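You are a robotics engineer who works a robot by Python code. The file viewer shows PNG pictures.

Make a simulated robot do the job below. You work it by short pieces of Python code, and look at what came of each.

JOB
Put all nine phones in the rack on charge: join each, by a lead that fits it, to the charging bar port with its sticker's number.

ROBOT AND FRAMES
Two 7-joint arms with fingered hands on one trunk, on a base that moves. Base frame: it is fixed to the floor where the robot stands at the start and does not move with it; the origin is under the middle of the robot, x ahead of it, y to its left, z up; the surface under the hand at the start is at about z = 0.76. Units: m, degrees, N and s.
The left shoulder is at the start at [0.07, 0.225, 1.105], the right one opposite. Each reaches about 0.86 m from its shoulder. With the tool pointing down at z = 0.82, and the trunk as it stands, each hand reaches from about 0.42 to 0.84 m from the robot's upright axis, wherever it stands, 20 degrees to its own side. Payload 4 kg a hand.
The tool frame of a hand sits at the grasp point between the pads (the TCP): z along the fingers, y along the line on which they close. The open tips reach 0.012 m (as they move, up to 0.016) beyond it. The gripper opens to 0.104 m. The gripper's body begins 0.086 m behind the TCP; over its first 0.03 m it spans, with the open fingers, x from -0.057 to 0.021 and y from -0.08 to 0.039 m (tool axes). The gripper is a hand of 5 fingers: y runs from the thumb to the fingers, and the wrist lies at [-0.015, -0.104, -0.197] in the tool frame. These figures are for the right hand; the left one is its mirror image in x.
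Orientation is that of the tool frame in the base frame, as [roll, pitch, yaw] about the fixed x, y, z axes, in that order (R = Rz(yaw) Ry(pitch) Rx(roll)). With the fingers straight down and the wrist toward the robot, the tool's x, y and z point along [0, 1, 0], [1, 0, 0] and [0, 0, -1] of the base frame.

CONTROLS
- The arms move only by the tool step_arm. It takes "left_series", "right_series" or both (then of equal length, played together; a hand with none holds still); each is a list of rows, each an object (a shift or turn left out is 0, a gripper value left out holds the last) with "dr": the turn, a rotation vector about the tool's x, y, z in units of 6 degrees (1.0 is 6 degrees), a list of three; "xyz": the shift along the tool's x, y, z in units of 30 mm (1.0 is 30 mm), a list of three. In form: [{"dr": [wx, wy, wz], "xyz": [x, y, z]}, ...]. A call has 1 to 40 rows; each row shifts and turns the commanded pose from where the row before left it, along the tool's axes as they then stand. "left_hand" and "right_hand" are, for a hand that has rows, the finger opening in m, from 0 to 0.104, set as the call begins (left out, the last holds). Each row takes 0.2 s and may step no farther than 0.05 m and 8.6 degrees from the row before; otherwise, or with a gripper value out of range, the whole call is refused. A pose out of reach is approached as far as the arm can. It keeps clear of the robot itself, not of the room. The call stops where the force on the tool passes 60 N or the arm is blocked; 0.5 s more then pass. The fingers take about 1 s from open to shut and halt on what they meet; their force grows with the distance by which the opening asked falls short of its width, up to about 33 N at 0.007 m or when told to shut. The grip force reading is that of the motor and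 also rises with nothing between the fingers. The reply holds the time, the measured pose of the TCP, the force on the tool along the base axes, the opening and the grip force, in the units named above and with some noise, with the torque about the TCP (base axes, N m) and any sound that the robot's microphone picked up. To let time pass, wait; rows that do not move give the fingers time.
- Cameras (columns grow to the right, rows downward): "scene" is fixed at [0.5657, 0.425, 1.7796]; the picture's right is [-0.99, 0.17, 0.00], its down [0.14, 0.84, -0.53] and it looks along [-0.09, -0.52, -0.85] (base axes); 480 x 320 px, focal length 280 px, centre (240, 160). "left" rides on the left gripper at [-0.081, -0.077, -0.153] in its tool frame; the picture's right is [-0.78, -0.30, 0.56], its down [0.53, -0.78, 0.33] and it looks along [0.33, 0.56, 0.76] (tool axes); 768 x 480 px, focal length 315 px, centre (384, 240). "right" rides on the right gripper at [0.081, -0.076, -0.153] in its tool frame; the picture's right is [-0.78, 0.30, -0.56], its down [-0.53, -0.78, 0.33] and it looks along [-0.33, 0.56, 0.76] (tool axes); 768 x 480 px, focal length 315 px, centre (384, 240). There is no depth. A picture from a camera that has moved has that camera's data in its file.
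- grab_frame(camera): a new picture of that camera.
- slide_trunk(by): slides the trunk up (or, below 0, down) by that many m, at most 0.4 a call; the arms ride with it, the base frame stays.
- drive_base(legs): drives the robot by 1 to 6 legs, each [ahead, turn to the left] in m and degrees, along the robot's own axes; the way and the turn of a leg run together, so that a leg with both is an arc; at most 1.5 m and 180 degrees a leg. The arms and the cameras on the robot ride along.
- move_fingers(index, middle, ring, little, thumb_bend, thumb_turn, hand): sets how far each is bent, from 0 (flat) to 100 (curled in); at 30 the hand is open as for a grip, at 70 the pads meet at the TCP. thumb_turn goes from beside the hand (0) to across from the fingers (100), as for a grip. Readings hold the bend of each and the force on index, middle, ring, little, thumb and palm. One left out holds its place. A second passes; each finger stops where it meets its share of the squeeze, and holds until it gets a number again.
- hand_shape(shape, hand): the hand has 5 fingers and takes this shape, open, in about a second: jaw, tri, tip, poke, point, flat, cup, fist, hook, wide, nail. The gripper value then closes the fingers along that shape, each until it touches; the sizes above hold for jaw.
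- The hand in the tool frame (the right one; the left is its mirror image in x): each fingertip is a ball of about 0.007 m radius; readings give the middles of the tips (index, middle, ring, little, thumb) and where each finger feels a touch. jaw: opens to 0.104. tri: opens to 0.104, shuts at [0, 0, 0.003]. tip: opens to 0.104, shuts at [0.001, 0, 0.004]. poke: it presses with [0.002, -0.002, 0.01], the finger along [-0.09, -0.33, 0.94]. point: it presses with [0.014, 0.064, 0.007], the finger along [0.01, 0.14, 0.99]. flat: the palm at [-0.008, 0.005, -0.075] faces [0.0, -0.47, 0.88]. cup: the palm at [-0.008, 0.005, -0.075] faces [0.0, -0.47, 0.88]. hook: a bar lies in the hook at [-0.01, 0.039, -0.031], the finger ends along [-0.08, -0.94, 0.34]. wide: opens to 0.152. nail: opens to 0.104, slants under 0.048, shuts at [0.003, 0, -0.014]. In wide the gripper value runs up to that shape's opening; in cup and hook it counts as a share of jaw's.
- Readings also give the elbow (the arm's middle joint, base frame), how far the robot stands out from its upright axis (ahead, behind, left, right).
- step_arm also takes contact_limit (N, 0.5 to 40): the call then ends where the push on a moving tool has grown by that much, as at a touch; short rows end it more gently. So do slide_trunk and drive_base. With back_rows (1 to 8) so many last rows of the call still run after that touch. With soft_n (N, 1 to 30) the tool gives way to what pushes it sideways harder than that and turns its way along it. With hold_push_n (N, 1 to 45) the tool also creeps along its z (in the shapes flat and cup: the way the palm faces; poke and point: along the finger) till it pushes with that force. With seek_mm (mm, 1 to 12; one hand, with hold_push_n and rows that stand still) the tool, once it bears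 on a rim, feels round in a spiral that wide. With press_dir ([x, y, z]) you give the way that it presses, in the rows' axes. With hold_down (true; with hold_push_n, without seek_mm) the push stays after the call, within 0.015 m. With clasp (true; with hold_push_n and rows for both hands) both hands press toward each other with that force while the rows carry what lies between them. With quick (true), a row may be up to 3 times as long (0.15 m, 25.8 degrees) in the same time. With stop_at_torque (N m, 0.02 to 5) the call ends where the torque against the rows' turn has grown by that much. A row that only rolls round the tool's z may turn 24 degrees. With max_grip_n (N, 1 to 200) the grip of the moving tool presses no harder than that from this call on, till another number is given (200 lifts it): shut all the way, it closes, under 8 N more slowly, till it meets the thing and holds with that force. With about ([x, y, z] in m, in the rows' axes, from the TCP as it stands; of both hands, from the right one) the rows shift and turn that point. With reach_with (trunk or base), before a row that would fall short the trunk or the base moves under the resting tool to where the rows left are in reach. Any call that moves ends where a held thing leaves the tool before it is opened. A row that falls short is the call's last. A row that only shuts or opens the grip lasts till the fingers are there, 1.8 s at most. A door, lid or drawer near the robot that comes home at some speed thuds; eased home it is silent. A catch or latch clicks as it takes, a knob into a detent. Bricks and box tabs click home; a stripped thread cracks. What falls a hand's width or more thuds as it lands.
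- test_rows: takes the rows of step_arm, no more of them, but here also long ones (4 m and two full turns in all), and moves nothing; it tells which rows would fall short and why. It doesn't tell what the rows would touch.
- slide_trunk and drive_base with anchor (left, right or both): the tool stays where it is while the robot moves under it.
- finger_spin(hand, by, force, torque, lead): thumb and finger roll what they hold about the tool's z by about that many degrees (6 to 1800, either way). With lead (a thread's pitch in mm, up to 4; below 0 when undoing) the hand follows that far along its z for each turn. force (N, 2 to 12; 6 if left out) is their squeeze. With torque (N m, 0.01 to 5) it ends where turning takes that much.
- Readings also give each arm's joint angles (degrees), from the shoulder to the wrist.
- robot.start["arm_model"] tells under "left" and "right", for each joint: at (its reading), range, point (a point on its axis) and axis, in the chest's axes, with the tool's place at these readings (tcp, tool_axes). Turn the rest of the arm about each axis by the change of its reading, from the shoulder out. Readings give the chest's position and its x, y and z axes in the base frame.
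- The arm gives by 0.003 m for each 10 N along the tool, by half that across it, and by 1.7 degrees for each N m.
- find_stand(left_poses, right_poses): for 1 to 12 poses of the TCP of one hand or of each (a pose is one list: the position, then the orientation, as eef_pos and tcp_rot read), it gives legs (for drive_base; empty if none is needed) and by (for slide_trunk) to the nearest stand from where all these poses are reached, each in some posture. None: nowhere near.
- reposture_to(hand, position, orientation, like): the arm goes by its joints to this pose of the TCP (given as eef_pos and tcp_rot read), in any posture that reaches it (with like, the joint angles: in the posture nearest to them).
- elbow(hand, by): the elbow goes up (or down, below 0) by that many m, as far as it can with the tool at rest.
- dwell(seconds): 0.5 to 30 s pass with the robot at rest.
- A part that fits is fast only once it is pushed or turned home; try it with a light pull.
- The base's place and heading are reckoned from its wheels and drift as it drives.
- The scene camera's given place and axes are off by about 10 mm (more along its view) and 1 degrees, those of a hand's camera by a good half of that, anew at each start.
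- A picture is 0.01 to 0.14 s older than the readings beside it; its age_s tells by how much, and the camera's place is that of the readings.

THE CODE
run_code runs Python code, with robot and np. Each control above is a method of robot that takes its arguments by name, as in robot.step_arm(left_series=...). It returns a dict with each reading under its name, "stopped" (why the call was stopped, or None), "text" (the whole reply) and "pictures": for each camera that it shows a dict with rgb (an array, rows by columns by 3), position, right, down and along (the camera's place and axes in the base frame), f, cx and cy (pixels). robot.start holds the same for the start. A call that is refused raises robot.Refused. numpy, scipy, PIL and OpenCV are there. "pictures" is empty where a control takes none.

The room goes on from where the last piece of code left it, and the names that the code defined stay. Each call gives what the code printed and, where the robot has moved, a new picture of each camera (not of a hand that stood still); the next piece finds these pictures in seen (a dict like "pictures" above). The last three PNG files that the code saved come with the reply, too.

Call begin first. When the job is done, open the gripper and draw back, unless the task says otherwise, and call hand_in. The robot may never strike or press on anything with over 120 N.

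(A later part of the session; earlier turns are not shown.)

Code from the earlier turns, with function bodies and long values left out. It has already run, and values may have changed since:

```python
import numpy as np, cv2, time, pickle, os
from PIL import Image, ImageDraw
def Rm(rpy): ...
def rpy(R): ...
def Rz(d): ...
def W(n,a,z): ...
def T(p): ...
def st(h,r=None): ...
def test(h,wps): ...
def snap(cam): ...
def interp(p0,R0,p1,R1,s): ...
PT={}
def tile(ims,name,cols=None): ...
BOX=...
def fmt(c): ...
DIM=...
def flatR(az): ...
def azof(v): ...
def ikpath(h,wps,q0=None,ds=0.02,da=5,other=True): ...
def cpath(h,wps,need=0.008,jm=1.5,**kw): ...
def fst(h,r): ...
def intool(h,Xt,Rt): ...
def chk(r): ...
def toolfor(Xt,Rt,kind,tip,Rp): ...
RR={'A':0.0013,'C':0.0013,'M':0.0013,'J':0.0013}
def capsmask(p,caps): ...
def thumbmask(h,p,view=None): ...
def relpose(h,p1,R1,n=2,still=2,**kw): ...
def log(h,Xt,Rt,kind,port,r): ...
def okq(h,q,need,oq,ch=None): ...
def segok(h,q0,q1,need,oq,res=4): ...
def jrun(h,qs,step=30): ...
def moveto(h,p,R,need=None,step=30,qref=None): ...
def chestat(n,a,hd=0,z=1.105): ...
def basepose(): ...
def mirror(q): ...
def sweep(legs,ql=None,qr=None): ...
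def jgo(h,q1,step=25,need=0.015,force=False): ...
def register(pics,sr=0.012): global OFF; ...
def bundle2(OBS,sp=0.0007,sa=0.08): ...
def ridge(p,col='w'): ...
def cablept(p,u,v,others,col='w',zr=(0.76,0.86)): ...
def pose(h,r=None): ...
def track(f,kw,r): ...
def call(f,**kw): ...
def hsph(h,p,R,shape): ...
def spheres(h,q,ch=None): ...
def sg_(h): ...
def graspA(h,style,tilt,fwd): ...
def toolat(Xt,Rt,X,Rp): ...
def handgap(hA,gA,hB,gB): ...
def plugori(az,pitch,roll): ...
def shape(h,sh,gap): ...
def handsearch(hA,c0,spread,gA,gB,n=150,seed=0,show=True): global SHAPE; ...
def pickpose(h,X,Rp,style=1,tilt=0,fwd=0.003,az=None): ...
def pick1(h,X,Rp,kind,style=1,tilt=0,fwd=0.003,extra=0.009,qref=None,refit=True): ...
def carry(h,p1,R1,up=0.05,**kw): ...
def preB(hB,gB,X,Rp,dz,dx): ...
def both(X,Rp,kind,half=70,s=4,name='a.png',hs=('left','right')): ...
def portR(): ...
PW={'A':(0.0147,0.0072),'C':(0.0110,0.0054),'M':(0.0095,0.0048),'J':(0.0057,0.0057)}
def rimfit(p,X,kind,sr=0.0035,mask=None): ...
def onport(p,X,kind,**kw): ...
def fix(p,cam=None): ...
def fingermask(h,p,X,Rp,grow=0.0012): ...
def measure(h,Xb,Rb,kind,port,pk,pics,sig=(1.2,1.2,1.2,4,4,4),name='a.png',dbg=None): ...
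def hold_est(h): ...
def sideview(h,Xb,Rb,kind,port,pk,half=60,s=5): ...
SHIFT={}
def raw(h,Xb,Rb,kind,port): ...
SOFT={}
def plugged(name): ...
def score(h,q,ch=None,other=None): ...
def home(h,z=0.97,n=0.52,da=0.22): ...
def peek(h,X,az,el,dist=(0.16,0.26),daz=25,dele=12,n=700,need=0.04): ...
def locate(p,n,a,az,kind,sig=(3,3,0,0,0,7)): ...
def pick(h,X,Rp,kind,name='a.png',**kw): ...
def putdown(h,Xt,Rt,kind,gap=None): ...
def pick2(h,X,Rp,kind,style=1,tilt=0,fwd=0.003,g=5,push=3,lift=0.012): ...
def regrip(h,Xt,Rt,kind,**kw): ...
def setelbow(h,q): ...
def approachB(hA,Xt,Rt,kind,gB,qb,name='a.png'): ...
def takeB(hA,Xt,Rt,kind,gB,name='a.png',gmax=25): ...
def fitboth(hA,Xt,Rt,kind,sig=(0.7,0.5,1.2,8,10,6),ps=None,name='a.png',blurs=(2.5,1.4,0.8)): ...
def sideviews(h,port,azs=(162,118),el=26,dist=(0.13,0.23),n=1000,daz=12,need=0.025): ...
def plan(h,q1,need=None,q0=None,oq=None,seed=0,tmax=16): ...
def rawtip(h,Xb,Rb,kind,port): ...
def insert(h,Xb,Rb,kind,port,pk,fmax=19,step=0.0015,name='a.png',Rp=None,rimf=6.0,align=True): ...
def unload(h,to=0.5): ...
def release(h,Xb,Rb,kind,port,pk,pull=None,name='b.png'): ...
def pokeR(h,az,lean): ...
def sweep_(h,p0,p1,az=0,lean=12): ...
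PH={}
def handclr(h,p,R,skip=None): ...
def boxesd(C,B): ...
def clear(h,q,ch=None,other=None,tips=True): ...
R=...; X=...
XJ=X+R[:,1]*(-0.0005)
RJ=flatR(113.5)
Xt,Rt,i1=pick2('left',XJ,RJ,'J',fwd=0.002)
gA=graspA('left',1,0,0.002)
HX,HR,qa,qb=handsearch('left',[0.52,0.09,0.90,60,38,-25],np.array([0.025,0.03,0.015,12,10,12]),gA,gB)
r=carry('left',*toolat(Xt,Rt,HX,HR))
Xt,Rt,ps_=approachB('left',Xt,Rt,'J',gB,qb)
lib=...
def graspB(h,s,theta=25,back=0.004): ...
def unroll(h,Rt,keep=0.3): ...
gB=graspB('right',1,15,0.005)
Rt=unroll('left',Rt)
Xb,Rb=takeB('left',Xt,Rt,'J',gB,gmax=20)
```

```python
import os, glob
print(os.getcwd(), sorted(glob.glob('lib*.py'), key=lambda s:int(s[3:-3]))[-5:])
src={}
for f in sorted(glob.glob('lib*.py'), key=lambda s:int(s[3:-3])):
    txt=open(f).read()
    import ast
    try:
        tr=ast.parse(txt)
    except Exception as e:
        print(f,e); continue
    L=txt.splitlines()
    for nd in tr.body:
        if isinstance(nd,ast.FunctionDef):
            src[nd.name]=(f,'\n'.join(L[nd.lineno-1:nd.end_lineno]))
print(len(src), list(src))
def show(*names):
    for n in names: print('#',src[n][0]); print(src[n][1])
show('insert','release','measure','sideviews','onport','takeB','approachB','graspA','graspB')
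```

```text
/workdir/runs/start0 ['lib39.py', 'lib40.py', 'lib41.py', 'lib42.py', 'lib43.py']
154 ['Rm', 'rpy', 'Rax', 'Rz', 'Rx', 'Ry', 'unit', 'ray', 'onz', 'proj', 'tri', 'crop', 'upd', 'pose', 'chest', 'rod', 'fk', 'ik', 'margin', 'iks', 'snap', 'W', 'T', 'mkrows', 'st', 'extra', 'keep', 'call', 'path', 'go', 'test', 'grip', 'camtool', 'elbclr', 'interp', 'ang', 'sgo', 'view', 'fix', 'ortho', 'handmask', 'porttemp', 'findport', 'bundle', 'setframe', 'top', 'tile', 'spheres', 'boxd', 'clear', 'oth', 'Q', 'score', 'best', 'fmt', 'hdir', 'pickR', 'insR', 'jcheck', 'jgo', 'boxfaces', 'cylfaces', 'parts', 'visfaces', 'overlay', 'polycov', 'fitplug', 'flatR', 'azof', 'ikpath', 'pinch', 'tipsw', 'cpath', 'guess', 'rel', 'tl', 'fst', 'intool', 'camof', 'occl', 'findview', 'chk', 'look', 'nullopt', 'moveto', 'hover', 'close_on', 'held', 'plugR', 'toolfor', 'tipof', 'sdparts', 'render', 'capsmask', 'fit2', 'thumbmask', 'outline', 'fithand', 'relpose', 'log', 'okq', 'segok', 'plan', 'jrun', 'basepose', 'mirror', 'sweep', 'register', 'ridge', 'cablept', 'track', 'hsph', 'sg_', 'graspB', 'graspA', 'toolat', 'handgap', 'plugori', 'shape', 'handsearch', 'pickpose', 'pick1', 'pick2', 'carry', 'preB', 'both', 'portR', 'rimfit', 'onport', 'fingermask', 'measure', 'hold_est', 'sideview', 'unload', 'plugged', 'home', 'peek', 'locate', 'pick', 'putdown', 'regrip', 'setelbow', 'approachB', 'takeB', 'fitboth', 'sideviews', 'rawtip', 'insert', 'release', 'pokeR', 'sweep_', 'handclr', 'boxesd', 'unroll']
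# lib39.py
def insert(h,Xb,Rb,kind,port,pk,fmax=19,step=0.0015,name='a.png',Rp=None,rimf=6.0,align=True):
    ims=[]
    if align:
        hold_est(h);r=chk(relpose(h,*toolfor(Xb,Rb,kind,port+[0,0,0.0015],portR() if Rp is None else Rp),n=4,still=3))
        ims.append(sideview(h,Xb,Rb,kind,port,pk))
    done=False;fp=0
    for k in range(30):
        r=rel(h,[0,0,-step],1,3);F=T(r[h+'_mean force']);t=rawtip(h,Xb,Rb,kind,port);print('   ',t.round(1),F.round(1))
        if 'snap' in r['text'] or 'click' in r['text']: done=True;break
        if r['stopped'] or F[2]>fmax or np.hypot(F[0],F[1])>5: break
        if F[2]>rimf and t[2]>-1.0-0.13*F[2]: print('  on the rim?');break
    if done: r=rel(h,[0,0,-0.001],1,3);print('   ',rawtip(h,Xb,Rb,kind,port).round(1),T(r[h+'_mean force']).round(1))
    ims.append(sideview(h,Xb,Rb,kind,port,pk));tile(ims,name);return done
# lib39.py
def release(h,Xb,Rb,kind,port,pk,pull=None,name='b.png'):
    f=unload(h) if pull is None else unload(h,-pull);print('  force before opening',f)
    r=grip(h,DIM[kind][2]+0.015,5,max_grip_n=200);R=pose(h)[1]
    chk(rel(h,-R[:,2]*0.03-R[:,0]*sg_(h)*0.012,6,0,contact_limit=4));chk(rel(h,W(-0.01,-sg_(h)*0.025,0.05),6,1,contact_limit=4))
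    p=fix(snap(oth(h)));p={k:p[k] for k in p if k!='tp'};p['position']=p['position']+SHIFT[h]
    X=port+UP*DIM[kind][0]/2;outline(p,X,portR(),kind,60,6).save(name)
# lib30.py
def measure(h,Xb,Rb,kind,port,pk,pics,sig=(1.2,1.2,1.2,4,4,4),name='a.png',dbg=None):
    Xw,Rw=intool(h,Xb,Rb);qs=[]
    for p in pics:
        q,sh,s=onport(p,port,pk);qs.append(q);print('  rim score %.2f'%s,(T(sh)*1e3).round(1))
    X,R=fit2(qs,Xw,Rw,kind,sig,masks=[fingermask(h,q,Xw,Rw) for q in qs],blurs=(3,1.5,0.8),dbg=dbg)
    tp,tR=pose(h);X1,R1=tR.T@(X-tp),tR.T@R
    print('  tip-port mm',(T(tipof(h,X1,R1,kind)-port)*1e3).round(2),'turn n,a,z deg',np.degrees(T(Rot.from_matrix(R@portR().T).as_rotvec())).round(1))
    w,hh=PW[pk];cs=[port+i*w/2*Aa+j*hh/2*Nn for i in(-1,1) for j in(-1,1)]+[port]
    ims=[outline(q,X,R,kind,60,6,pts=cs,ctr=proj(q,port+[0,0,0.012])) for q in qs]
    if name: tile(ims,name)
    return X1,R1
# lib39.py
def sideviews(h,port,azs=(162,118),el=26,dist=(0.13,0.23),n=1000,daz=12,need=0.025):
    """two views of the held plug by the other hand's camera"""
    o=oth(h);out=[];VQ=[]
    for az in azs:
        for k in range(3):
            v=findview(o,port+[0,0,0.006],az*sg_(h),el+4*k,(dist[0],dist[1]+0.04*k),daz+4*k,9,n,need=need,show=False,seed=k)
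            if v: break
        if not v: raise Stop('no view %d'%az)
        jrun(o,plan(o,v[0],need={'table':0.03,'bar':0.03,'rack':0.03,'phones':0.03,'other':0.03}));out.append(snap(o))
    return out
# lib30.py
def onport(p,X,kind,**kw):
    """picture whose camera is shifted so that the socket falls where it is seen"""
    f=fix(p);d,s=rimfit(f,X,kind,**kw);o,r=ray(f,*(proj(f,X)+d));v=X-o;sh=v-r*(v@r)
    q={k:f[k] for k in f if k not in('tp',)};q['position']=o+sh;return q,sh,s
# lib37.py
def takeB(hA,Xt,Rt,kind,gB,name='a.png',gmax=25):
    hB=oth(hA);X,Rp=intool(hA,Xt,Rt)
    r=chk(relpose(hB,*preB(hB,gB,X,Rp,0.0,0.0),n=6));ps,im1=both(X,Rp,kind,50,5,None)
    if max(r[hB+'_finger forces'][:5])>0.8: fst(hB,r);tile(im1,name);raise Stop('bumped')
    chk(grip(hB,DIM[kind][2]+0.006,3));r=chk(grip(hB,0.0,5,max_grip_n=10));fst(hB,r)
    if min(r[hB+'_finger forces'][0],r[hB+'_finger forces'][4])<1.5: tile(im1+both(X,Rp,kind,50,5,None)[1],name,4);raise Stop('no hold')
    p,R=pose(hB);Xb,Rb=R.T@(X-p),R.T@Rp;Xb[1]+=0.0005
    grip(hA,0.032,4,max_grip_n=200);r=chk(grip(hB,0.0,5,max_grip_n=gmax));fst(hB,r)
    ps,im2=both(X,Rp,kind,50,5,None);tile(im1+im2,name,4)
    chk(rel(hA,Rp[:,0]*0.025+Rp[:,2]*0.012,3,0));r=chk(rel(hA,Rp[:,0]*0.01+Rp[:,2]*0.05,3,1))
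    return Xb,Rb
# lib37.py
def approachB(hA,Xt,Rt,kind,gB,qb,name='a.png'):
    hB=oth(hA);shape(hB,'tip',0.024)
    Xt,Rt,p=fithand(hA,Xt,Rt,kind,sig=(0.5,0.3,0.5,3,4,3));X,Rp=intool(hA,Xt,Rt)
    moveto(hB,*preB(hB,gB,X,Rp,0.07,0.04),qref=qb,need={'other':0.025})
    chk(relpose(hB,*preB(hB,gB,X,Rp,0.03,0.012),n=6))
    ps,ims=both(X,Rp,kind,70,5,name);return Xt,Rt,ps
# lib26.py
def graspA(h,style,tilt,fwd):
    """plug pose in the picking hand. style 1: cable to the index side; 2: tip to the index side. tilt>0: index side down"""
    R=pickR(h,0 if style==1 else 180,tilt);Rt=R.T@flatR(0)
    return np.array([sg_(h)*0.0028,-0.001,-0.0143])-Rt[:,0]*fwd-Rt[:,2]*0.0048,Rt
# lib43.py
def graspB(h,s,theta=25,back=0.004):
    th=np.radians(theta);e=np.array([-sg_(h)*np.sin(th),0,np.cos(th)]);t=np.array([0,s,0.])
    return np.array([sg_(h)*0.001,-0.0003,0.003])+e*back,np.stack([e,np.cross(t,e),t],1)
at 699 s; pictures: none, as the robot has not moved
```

```python
show('call','rel','relpose','go','cpath','ikpath','moveto','plan','jrun','home','grip','fst','snap','look','findview','sideview','unload','rawtip','tipof','toolfor','portR','plugged','pick','pick1','pick2','pickpose','locate','carry','preB','both','handsearch','setelbow','handclr','fithand','fitboth','regrip','putdown','unroll','hold_est','clear','score','best','shape','toolat','plugori','pickR','intool')
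```

```text
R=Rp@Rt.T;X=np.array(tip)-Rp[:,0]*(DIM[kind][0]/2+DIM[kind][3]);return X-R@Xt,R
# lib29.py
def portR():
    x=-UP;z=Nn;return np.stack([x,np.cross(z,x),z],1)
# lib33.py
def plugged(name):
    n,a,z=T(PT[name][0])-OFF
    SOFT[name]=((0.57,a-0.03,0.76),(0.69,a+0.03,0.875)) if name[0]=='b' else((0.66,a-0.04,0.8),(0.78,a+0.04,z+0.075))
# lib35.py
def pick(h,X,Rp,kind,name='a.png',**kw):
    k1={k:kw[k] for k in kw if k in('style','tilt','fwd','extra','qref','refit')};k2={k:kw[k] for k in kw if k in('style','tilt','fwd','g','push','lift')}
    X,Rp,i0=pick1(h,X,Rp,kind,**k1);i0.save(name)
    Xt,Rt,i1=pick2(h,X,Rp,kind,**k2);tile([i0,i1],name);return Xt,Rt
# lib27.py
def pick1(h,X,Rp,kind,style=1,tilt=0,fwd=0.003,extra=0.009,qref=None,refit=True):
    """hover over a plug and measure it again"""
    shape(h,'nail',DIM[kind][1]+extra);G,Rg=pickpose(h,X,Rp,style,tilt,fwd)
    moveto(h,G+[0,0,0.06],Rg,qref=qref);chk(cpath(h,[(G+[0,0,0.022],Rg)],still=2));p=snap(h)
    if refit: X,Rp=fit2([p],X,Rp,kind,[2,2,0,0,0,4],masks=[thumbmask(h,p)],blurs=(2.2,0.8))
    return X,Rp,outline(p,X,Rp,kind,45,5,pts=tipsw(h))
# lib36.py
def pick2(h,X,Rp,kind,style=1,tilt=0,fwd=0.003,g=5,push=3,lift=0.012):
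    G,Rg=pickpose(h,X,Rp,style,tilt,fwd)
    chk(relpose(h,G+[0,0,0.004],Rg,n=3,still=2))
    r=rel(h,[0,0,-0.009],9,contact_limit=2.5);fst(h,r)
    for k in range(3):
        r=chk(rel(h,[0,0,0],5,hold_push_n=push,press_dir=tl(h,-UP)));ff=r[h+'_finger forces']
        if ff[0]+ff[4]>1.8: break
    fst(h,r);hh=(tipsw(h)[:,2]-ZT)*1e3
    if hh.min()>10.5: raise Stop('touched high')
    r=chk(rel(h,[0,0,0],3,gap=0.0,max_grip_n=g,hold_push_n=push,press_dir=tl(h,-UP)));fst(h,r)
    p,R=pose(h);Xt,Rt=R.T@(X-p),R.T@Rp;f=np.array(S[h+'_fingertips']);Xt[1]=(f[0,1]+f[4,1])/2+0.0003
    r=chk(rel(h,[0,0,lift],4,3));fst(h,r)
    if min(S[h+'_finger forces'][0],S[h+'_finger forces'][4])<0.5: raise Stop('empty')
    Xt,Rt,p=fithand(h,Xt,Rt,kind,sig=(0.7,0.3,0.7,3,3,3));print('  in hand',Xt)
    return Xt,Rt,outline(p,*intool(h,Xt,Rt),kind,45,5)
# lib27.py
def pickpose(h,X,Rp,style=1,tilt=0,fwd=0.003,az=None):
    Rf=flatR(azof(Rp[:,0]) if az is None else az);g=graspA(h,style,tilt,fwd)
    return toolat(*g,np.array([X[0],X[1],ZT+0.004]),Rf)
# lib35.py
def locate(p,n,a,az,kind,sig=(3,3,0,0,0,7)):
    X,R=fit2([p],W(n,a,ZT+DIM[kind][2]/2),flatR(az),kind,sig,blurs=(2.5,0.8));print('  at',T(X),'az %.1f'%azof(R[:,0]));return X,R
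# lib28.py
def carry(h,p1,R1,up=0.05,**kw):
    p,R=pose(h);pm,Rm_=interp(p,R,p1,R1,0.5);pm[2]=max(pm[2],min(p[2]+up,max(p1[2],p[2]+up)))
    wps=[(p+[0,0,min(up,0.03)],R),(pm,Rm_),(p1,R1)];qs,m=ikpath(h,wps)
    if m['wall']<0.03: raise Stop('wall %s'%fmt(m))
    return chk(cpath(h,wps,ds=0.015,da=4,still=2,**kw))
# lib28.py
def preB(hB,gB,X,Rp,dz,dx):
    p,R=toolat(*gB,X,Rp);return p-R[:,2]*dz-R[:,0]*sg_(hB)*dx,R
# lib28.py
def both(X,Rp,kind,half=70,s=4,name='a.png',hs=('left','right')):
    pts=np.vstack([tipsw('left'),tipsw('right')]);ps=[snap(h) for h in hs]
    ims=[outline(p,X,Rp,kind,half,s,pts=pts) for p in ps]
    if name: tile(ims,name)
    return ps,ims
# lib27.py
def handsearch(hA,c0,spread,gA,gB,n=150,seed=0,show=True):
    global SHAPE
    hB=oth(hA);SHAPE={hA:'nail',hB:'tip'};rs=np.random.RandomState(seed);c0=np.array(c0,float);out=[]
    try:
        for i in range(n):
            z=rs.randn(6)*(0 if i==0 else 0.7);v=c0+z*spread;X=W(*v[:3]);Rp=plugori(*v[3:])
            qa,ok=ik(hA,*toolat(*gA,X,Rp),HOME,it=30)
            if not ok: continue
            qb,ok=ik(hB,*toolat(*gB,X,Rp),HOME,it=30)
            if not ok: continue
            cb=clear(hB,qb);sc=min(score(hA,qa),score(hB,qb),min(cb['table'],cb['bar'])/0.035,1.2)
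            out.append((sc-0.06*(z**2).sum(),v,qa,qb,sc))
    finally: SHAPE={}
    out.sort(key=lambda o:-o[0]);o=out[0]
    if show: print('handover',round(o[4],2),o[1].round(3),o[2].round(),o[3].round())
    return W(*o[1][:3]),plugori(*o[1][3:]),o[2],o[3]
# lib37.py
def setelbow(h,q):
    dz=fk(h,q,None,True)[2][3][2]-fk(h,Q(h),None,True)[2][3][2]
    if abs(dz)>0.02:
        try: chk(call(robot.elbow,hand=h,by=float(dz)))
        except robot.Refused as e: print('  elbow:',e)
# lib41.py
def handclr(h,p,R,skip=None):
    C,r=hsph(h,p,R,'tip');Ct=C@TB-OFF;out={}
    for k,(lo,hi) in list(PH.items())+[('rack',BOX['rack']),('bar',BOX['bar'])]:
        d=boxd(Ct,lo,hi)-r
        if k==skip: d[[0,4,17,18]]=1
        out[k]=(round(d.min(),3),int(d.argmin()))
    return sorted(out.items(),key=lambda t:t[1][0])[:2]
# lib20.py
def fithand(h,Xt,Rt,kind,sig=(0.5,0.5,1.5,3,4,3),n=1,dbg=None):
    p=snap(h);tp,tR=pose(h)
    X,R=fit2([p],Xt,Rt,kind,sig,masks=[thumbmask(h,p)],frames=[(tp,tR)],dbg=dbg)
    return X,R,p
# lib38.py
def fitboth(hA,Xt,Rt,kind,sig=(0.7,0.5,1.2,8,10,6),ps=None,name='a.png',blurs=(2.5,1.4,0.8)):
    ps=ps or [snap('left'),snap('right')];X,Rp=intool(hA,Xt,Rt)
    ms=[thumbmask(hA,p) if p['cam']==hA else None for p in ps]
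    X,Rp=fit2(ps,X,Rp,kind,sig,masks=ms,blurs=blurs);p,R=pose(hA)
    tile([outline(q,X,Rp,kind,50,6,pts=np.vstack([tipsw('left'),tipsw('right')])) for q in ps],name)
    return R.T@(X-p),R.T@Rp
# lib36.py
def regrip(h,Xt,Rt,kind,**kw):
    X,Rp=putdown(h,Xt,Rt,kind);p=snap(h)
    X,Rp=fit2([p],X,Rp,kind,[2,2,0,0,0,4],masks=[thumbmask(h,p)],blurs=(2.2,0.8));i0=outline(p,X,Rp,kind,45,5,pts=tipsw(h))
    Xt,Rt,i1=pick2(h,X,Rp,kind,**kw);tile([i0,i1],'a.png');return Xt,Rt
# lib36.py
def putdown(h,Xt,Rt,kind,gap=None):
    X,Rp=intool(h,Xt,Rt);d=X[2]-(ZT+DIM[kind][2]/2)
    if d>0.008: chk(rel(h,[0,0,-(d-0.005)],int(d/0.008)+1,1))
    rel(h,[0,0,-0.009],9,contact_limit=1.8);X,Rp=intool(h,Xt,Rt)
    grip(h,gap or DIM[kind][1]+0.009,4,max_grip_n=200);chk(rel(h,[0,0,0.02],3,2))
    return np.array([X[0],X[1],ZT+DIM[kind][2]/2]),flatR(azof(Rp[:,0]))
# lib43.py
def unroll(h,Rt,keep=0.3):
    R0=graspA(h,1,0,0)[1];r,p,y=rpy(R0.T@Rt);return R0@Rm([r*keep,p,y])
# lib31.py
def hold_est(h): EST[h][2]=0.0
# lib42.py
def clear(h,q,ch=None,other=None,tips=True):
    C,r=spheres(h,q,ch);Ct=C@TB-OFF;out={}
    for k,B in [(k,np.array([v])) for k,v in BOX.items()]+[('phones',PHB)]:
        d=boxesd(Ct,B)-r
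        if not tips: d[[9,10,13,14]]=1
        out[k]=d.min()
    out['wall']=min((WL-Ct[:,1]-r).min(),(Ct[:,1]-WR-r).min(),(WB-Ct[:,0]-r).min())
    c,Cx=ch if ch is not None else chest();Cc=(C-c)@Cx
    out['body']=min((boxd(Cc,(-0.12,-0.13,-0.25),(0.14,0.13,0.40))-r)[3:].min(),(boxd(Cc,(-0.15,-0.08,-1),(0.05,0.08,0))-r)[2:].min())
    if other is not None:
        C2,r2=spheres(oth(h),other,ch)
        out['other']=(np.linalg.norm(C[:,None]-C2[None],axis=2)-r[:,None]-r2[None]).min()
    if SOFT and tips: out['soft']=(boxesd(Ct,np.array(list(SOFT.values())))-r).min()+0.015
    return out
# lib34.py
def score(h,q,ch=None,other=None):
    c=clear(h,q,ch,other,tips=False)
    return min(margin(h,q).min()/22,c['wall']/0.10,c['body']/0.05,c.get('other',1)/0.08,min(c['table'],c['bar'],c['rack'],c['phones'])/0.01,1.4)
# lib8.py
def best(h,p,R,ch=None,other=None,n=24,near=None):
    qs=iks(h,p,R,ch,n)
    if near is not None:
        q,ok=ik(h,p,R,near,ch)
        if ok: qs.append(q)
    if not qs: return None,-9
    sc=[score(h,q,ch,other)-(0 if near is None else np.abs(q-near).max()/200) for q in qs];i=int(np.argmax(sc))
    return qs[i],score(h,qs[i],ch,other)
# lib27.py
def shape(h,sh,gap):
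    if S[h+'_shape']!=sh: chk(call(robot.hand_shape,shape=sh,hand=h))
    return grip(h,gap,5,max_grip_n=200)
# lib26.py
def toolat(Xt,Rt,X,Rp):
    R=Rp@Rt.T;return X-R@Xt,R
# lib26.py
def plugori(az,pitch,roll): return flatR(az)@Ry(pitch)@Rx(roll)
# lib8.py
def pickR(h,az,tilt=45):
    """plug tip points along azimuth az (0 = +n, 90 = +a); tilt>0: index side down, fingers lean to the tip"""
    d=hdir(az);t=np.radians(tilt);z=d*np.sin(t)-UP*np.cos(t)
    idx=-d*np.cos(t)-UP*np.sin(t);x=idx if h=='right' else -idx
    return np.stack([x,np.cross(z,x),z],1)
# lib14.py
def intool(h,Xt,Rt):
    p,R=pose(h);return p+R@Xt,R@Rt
at 699 s; pictures: none, as the robot has not moved
```

```python
show('call','rel','relpose','go','cpath','ikpath','moveto','plan','jrun','home','grip','fst','snap','look','findview','sideview','unload','rawtip','tipof','toolfor','hsph')
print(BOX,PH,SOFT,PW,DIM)
```

```text
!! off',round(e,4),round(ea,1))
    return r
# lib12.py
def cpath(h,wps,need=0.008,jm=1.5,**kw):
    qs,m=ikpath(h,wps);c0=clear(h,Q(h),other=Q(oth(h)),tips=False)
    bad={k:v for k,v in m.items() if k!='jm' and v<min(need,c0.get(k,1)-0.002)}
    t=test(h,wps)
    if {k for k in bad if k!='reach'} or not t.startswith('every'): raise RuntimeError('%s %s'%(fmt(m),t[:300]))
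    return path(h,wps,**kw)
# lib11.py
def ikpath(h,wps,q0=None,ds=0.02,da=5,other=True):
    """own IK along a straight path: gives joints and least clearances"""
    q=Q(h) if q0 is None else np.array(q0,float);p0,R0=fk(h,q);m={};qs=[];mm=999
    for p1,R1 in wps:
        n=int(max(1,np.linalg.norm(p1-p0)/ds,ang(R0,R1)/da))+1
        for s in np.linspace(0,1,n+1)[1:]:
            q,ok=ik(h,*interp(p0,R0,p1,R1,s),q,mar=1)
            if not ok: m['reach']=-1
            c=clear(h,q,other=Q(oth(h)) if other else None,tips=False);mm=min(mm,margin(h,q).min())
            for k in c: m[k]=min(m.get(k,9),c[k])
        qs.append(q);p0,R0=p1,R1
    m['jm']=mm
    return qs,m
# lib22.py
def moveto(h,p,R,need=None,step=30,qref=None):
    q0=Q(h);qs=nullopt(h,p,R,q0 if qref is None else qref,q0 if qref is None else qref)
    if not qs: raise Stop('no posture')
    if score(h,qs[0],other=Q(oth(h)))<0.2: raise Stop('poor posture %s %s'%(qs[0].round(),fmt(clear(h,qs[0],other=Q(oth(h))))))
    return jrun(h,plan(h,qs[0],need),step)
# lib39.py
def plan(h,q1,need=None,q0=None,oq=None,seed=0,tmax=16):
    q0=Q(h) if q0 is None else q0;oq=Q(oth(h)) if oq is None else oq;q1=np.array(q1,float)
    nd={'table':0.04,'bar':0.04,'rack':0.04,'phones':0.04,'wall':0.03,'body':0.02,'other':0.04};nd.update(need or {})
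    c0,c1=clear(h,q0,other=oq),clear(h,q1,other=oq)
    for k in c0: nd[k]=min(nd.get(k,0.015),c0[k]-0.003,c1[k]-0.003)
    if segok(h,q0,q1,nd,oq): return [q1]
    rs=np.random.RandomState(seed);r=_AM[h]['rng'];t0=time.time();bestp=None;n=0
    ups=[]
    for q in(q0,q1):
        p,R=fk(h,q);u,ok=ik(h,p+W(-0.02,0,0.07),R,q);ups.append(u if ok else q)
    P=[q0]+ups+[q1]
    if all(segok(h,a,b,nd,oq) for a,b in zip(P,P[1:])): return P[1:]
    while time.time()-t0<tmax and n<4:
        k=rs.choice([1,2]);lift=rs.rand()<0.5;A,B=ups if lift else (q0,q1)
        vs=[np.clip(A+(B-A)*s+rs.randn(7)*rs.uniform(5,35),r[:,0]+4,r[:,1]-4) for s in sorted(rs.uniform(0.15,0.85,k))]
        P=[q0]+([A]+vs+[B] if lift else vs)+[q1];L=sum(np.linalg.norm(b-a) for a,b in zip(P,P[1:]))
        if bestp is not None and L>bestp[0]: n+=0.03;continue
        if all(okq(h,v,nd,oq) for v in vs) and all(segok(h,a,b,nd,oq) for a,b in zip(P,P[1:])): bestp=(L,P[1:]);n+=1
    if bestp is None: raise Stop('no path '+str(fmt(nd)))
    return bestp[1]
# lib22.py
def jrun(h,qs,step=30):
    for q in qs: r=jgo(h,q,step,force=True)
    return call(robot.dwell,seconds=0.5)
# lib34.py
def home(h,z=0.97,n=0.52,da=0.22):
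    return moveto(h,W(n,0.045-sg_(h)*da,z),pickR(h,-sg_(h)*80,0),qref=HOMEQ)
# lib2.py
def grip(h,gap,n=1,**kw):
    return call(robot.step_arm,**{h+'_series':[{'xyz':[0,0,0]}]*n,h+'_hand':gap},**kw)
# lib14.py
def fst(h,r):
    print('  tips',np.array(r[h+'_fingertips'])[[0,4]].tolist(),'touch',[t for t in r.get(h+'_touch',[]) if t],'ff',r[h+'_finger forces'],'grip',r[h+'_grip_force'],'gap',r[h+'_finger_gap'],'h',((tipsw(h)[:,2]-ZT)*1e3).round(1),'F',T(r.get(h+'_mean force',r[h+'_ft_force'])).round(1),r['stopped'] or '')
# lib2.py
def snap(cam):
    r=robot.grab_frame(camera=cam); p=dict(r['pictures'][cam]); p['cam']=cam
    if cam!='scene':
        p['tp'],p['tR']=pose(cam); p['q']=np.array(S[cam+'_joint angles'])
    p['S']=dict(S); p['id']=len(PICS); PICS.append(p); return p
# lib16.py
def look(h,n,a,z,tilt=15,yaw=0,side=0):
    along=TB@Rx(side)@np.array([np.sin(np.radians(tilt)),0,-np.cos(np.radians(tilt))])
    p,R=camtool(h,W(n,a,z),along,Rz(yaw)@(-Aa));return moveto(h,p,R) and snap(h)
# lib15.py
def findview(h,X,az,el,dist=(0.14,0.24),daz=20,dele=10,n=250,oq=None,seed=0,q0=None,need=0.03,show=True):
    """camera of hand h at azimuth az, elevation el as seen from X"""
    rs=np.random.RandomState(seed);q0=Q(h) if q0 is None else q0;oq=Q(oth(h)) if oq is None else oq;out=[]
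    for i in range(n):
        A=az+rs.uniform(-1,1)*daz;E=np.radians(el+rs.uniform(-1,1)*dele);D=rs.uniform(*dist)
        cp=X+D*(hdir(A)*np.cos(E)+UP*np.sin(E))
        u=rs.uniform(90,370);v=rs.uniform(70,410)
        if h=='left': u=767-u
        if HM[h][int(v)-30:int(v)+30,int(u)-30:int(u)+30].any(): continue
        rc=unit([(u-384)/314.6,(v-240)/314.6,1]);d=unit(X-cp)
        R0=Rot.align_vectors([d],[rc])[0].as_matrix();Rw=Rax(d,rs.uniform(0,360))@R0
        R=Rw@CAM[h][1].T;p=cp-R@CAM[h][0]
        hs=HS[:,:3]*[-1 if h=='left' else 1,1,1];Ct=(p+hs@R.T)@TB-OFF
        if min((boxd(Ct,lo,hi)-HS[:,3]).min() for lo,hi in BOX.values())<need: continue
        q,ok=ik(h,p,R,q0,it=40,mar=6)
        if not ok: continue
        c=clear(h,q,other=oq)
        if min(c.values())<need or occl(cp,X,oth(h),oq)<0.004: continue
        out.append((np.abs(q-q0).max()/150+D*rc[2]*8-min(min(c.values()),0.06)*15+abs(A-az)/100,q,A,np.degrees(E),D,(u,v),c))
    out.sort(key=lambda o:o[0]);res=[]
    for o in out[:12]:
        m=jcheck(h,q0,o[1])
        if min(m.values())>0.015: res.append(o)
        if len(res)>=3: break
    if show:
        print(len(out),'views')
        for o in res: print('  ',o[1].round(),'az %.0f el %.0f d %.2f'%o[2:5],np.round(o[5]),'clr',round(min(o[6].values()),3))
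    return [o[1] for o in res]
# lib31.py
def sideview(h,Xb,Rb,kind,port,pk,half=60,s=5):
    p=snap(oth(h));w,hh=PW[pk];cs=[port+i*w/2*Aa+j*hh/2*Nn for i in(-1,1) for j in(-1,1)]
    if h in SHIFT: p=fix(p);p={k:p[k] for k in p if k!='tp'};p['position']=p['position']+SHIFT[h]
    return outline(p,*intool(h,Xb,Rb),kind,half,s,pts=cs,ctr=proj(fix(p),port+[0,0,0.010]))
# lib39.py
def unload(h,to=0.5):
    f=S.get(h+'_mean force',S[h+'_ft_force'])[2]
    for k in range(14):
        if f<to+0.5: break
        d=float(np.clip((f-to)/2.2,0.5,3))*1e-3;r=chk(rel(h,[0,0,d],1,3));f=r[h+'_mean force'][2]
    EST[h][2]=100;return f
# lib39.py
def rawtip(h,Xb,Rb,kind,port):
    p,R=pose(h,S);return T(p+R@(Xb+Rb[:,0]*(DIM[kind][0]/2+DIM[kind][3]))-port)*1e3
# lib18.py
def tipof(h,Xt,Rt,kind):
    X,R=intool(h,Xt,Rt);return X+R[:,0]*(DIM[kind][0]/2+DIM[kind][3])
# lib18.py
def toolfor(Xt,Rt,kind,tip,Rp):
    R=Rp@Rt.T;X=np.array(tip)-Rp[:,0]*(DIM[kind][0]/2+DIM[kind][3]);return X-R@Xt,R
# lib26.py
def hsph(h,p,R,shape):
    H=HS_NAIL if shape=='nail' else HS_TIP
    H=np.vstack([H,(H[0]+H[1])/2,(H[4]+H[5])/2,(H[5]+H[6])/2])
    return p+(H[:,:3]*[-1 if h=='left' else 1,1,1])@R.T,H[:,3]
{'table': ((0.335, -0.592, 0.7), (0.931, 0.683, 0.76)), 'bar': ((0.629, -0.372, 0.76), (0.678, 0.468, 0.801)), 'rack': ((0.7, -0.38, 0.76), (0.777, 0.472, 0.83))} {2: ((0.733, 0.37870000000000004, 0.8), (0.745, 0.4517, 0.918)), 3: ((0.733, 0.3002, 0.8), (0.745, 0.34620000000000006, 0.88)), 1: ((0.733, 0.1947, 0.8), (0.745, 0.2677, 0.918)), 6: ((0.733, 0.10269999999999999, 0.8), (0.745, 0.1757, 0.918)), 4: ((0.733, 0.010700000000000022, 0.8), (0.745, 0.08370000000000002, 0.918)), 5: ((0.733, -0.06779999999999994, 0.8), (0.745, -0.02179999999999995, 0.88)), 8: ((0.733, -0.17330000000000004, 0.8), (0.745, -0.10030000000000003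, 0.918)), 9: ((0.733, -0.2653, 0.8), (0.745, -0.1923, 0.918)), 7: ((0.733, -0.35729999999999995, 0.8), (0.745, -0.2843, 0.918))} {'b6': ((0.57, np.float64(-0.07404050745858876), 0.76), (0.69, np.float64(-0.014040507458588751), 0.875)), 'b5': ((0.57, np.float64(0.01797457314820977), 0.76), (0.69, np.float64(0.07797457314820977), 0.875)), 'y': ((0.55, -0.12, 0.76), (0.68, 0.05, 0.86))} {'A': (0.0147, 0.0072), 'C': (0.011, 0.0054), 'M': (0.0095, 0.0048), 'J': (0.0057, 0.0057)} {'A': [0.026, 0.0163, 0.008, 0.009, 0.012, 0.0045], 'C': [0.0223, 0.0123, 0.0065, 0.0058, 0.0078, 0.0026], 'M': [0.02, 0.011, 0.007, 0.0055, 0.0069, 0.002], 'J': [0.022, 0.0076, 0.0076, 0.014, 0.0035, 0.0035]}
at 699 s; pictures: none, as the robot has not moved
```

```python
r=call(robot.dwell,seconds=0.5);fst('right',r)
X,Rp=intool('right',Xb,Rb);print(T(X),azof(Rp[:,0]),Rp[2,0])
ps,ims=both(X,Rp,'J',60,6,'a.png')
Image.fromarray(snap('scene')['rgb']).resize((960,640)).save('b.png')
```

```text
tips [[0.0018, 0.0092, 0.0028], [-0.0039, -0.0068, 0.0022]] touch [[-0.0002, 0.0052, 0.0026], [-0.0026, -0.0022, 0.0018]] ff [18.3, 0.0, 0.1, 0.1, 18.3, 0.0] grip 20.4 gap 0.0056 h [145.3 136. ] F [ 0.2 -0.1  0. ] 
[0.5351 0.0931 0.8965] 46.23576228606813 -0.6145594054799011
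at 700 s; pictures: scene, a.png, b.png
```

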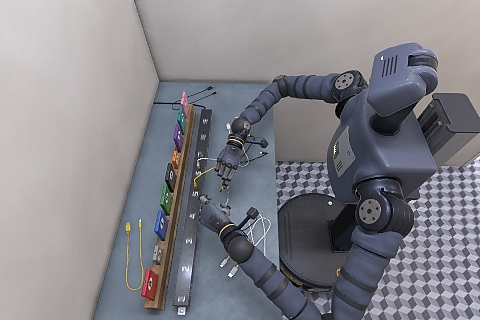

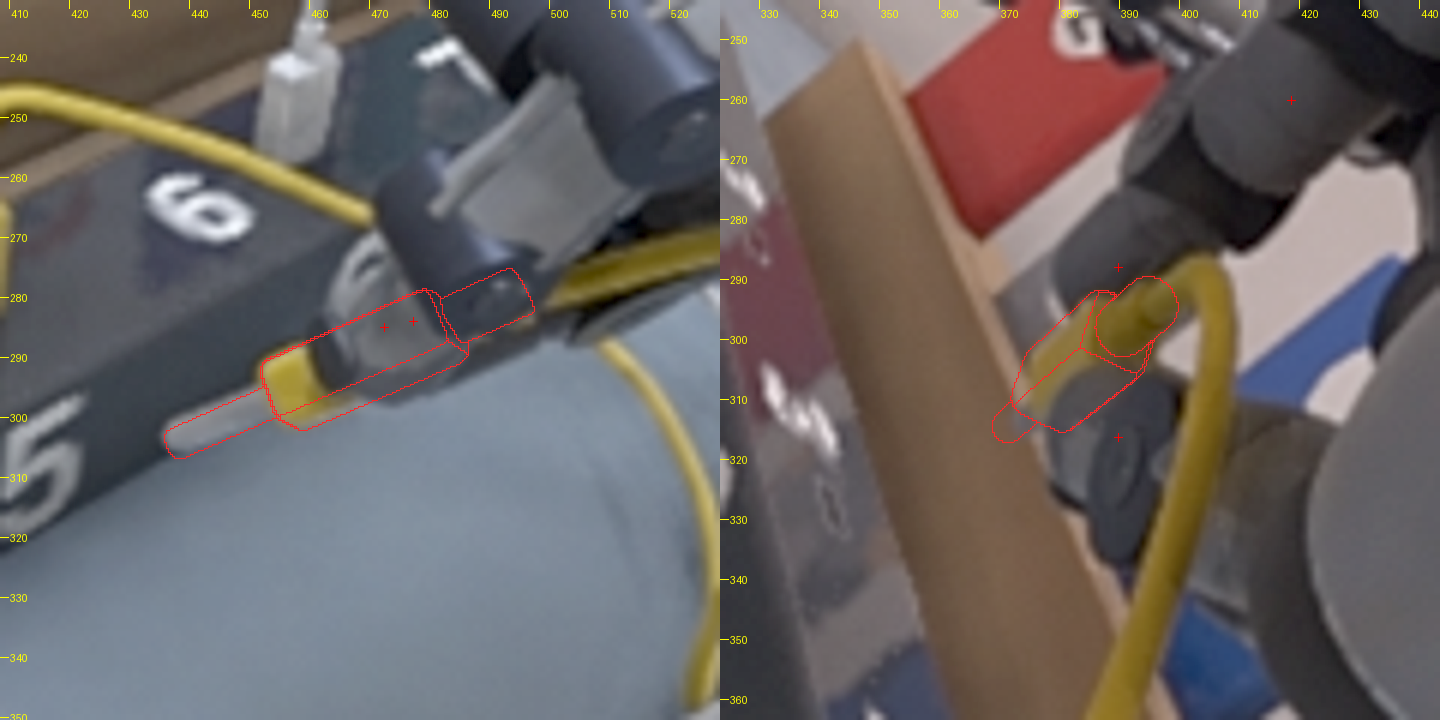

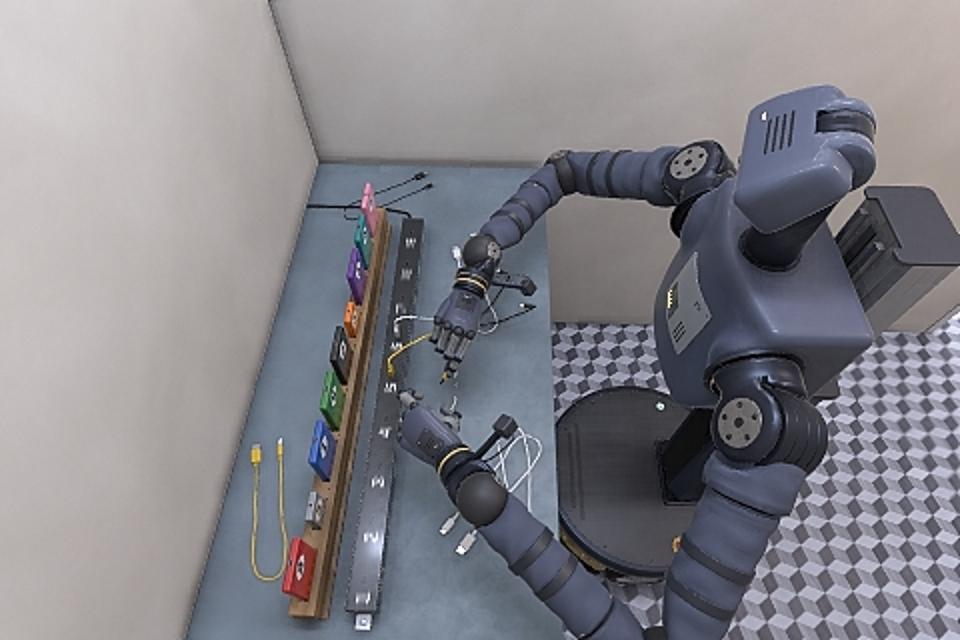

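```python
home('left')
port=PT['p5'][0];print(T(port))
for psi in (15,30,45):
    Rp5=Rz(psi)@portR()
    pi,Ri=toolfor(Xb,Rb,'J',port+[0,0,0.008],Rp5)
    pe,Re=toolfor(Xb,Rb,'J',port+[0,0,-0.014],Rp5)
    p0,R0=pose('right');_,Rmid=interp(p0,R0,pi,Ri,0.6)
    wps=[(p0+[0,0,0.06],R0),(pi+W(-0.08,0,0.07),Rmid),(pi+[0,0,0.035],Ri),(pi,Ri),(pe,Re)]
    qs,m=ikpath('right',wps);print(psi,fmt(m),qs[-1].round(),handclr('right',pe,Re,5),test('right',wps)[:100])
```

```text
[ 0.7388 -0.0446  0.8804]
15 {'table': 0.129, 'bar': 0.125, 'rack': 0.094, 'phones': 0.013, 'wall': 0.121, 'body': 0.193, 'other': 0.135, 'jm': 30.506} [ 80.  29. -76.  71.  74. -56.  32.] [(8, (np.float64(0.013), 10)), (5, (np.float64(0.035), 1))] every row is in reach
right fingertips at the last pose, as now bent (base frame): [[0.721, -0.201, 
30 {'table': 0.129, 'bar': 0.126, 'rack': 0.094, 'phones': 0.021, 'wall': 0.126, 'body': 0.193, 'other': 0.135, 'jm': 30.506} [ 82.  27. -78.  62.  91. -56.   6.] [(8, (np.float64(0.021), 2)), (5, (np.float64(0.032), 1))] every row is in reach
right fingertips at the last pose, as now bent (base frame): [[0.72, -0.199, 0
45 {'table': 0.129, 'bar': 0.128, 'rack': 0.094, 'phones': 0.013, 'wall': 0.122, 'body': 0.193, 'other': 0.135, 'jm': 30.506} [ 82.  22. -75.  48. 103. -63. -20.] [(8, (np.float64(0.013), 2)), (4, (np.float64(0.029), 5))] every row is in reach
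right fingertips at the last pose, as now bent (base frame): [[0.719, -0.197,
at 704 s; pictures: scene, left
```

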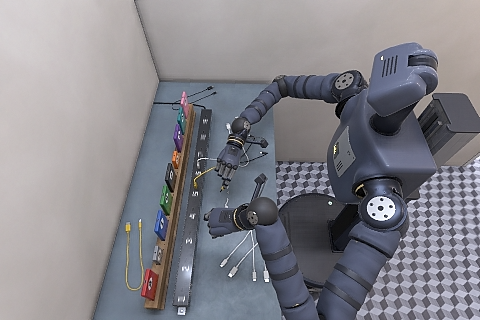

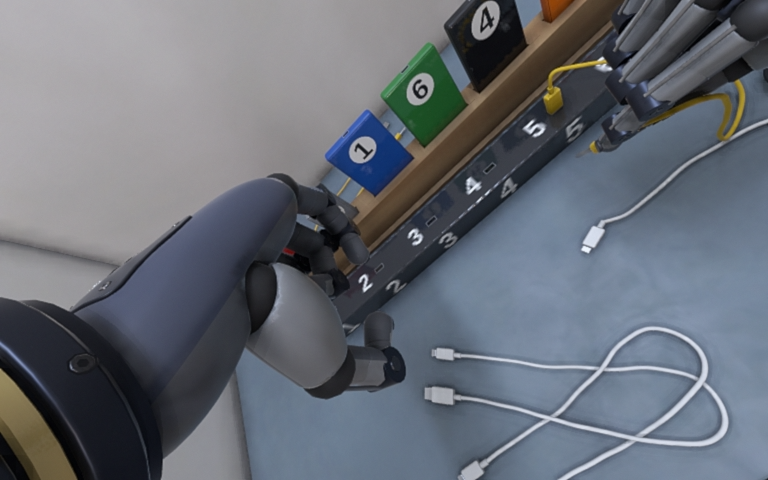

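```python
Rp5=Rz(30)@portR()
pi,Ri=toolfor(Xb,Rb,'J',port+[0,0,0.010],Rp5)
p0,R0=pose('right');_,Rmid=interp(p0,R0,pi,Ri,0.6)
r=chk(cpath('right',[(p0+[0,0,0.06],R0),(pi+W(-0.08,0,0.07),Rmid),(pi+[0,0,0.035],Ri),(pi,Ri)],ds=0.015,da=5,still=2));fst('right',r)
SV=sideviews('right',port,azs=(172,135),el=22)
tile([Image.fromarray(p['rgb']) for p in SV],'b.png')
Xb,Rb=measure('right',Xb,Rb,'J',port,'J',SV,sig=(1.5,1.5,1.5,0.1,6,6));print(Xb)
```

```text
tips [[0.0014, 0.0076, 0.0029], [-0.0054, -0.0071, 0.0006]] touch [[0.0002, 0.0048, 0.0026], [-0.0028, -0.0024, 0.0016]] ff [18.2, 0.0, 0.0, 0.0, 18.2, 0.1] grip 19.3 gap 0.0057 h [161.6 162.1] F [ 0.3 -0.3 -0.3] 
  rim score 0.91 [ 0.4 -0.1  0.7]
  rim score 1.22 [ 0.  -0.7  0.8]
fit2 J x 0.6(0.0) y -2.2(0.0) z 0.9(0.0) R -0.2(0.1) P -3.8(0.1) Y -3.7(0.1) rms 8.8 
  tip-port mm [ 3.21 -2.82 10.48] turn n,a,z deg [-2.9 -4.9 30. ]
[-0.0029  0.0017  0.0083]
at 720 s; pictures: scene, right, left, b.png, a.png
```

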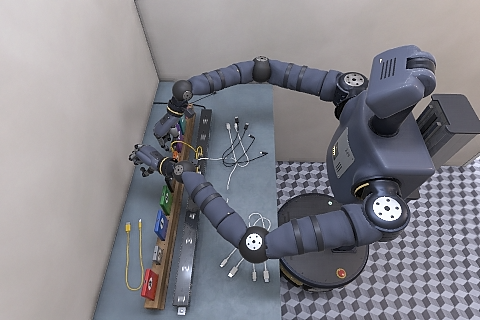

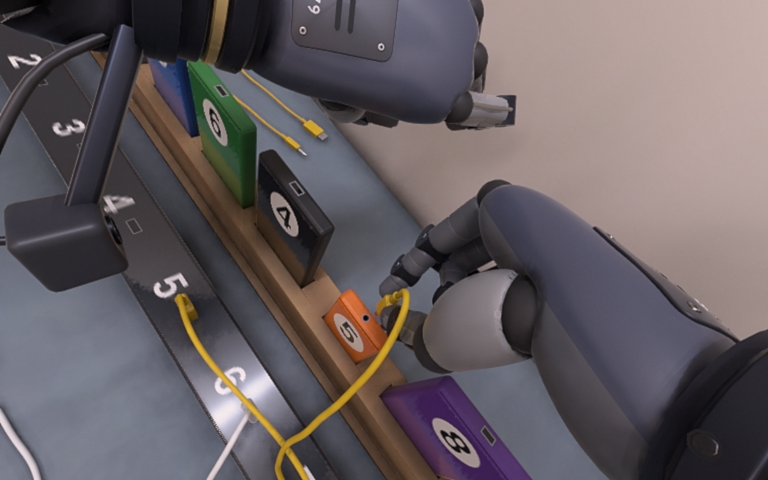

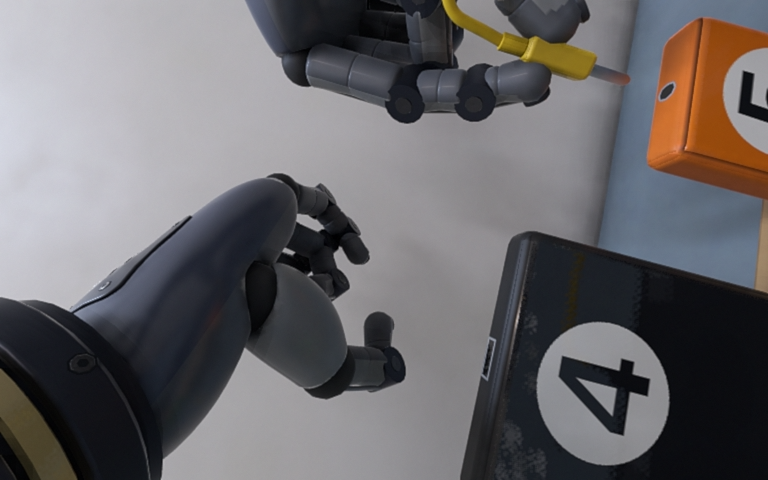

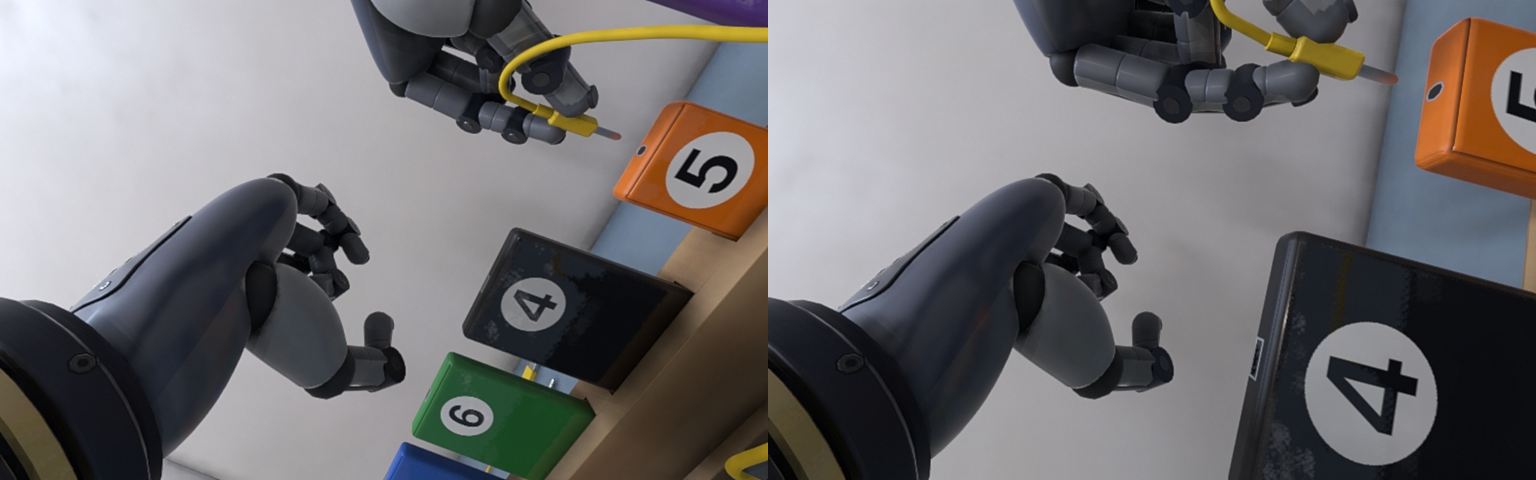

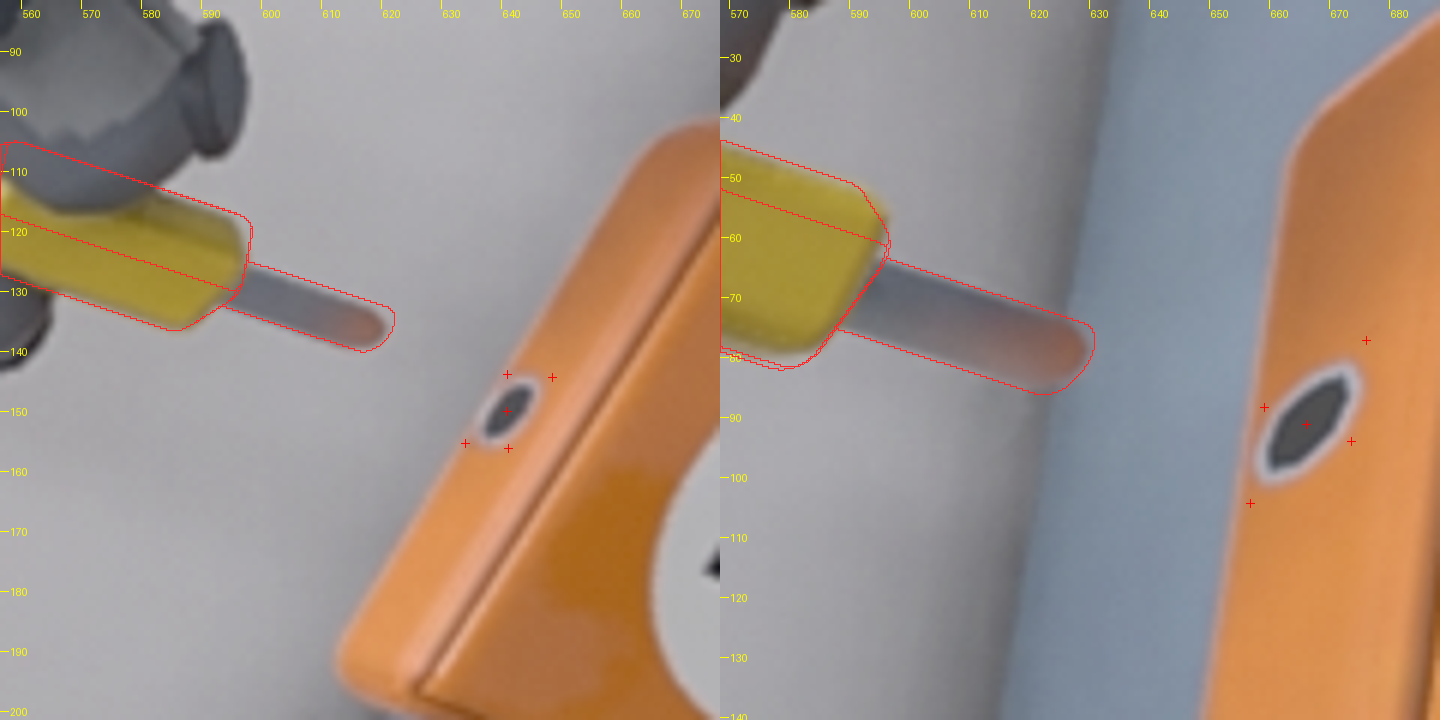

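```python
SHIFT['right']=onport(SV[-1],port,'J')[1]
hold_est('right');r=chk(relpose('right',*toolfor(Xb,Rb,'J',port+[0,0,0.003],Rp5),n=5,still=3));fst('right',r)
p2=snap('left');jrun('left',plan('left',SV[0]['q'],need={'table':0.03,'bar':0.03,'rack':0.03,'phones':0.03,'other':0.03}));p1=snap('left')
SV=[p2,p1]
Xb,Rb=measure('right',Xb,Rb,'J',port,'J',SV,sig=(0.7,0.7,0.7,0.1,3,3));print(Xb)
SHIFT['right']=onport(SV[-1],port,'J')[1]
```

```text
tips [[0.0014, 0.0076, 0.0029], [-0.0054, -0.0071, 0.0006]] touch [[0.0008, 0.0051, 0.0026], [-0.0027, -0.0025, 0.0018]] ff [18.2, 0.0, 0.1, 0.0, 18.2, 0.0] grip 19.4 gap 0.0057 h [154.2 155.2] F [-0.3  0.2 -0.1] 
  rim score 1.05 [ 0.1 -0.7  0.9]
  rim score 0.75 [ 0.2 -1.1  0.6]
fit2 J x 0.6(0.0) y -0.2(0.0) z -0.2(0.0) R -0.3(0.1) P 0.9(0.1) Y 2.1(0.1) rms 9.6 
  tip-port mm [-0.17  0.55  2.14] turn n,a,z deg [ 2.1  1.4 30.4]
[-0.0033  0.0015  0.0088]
at 728 s; pictures: scene, right, left, a.png
```

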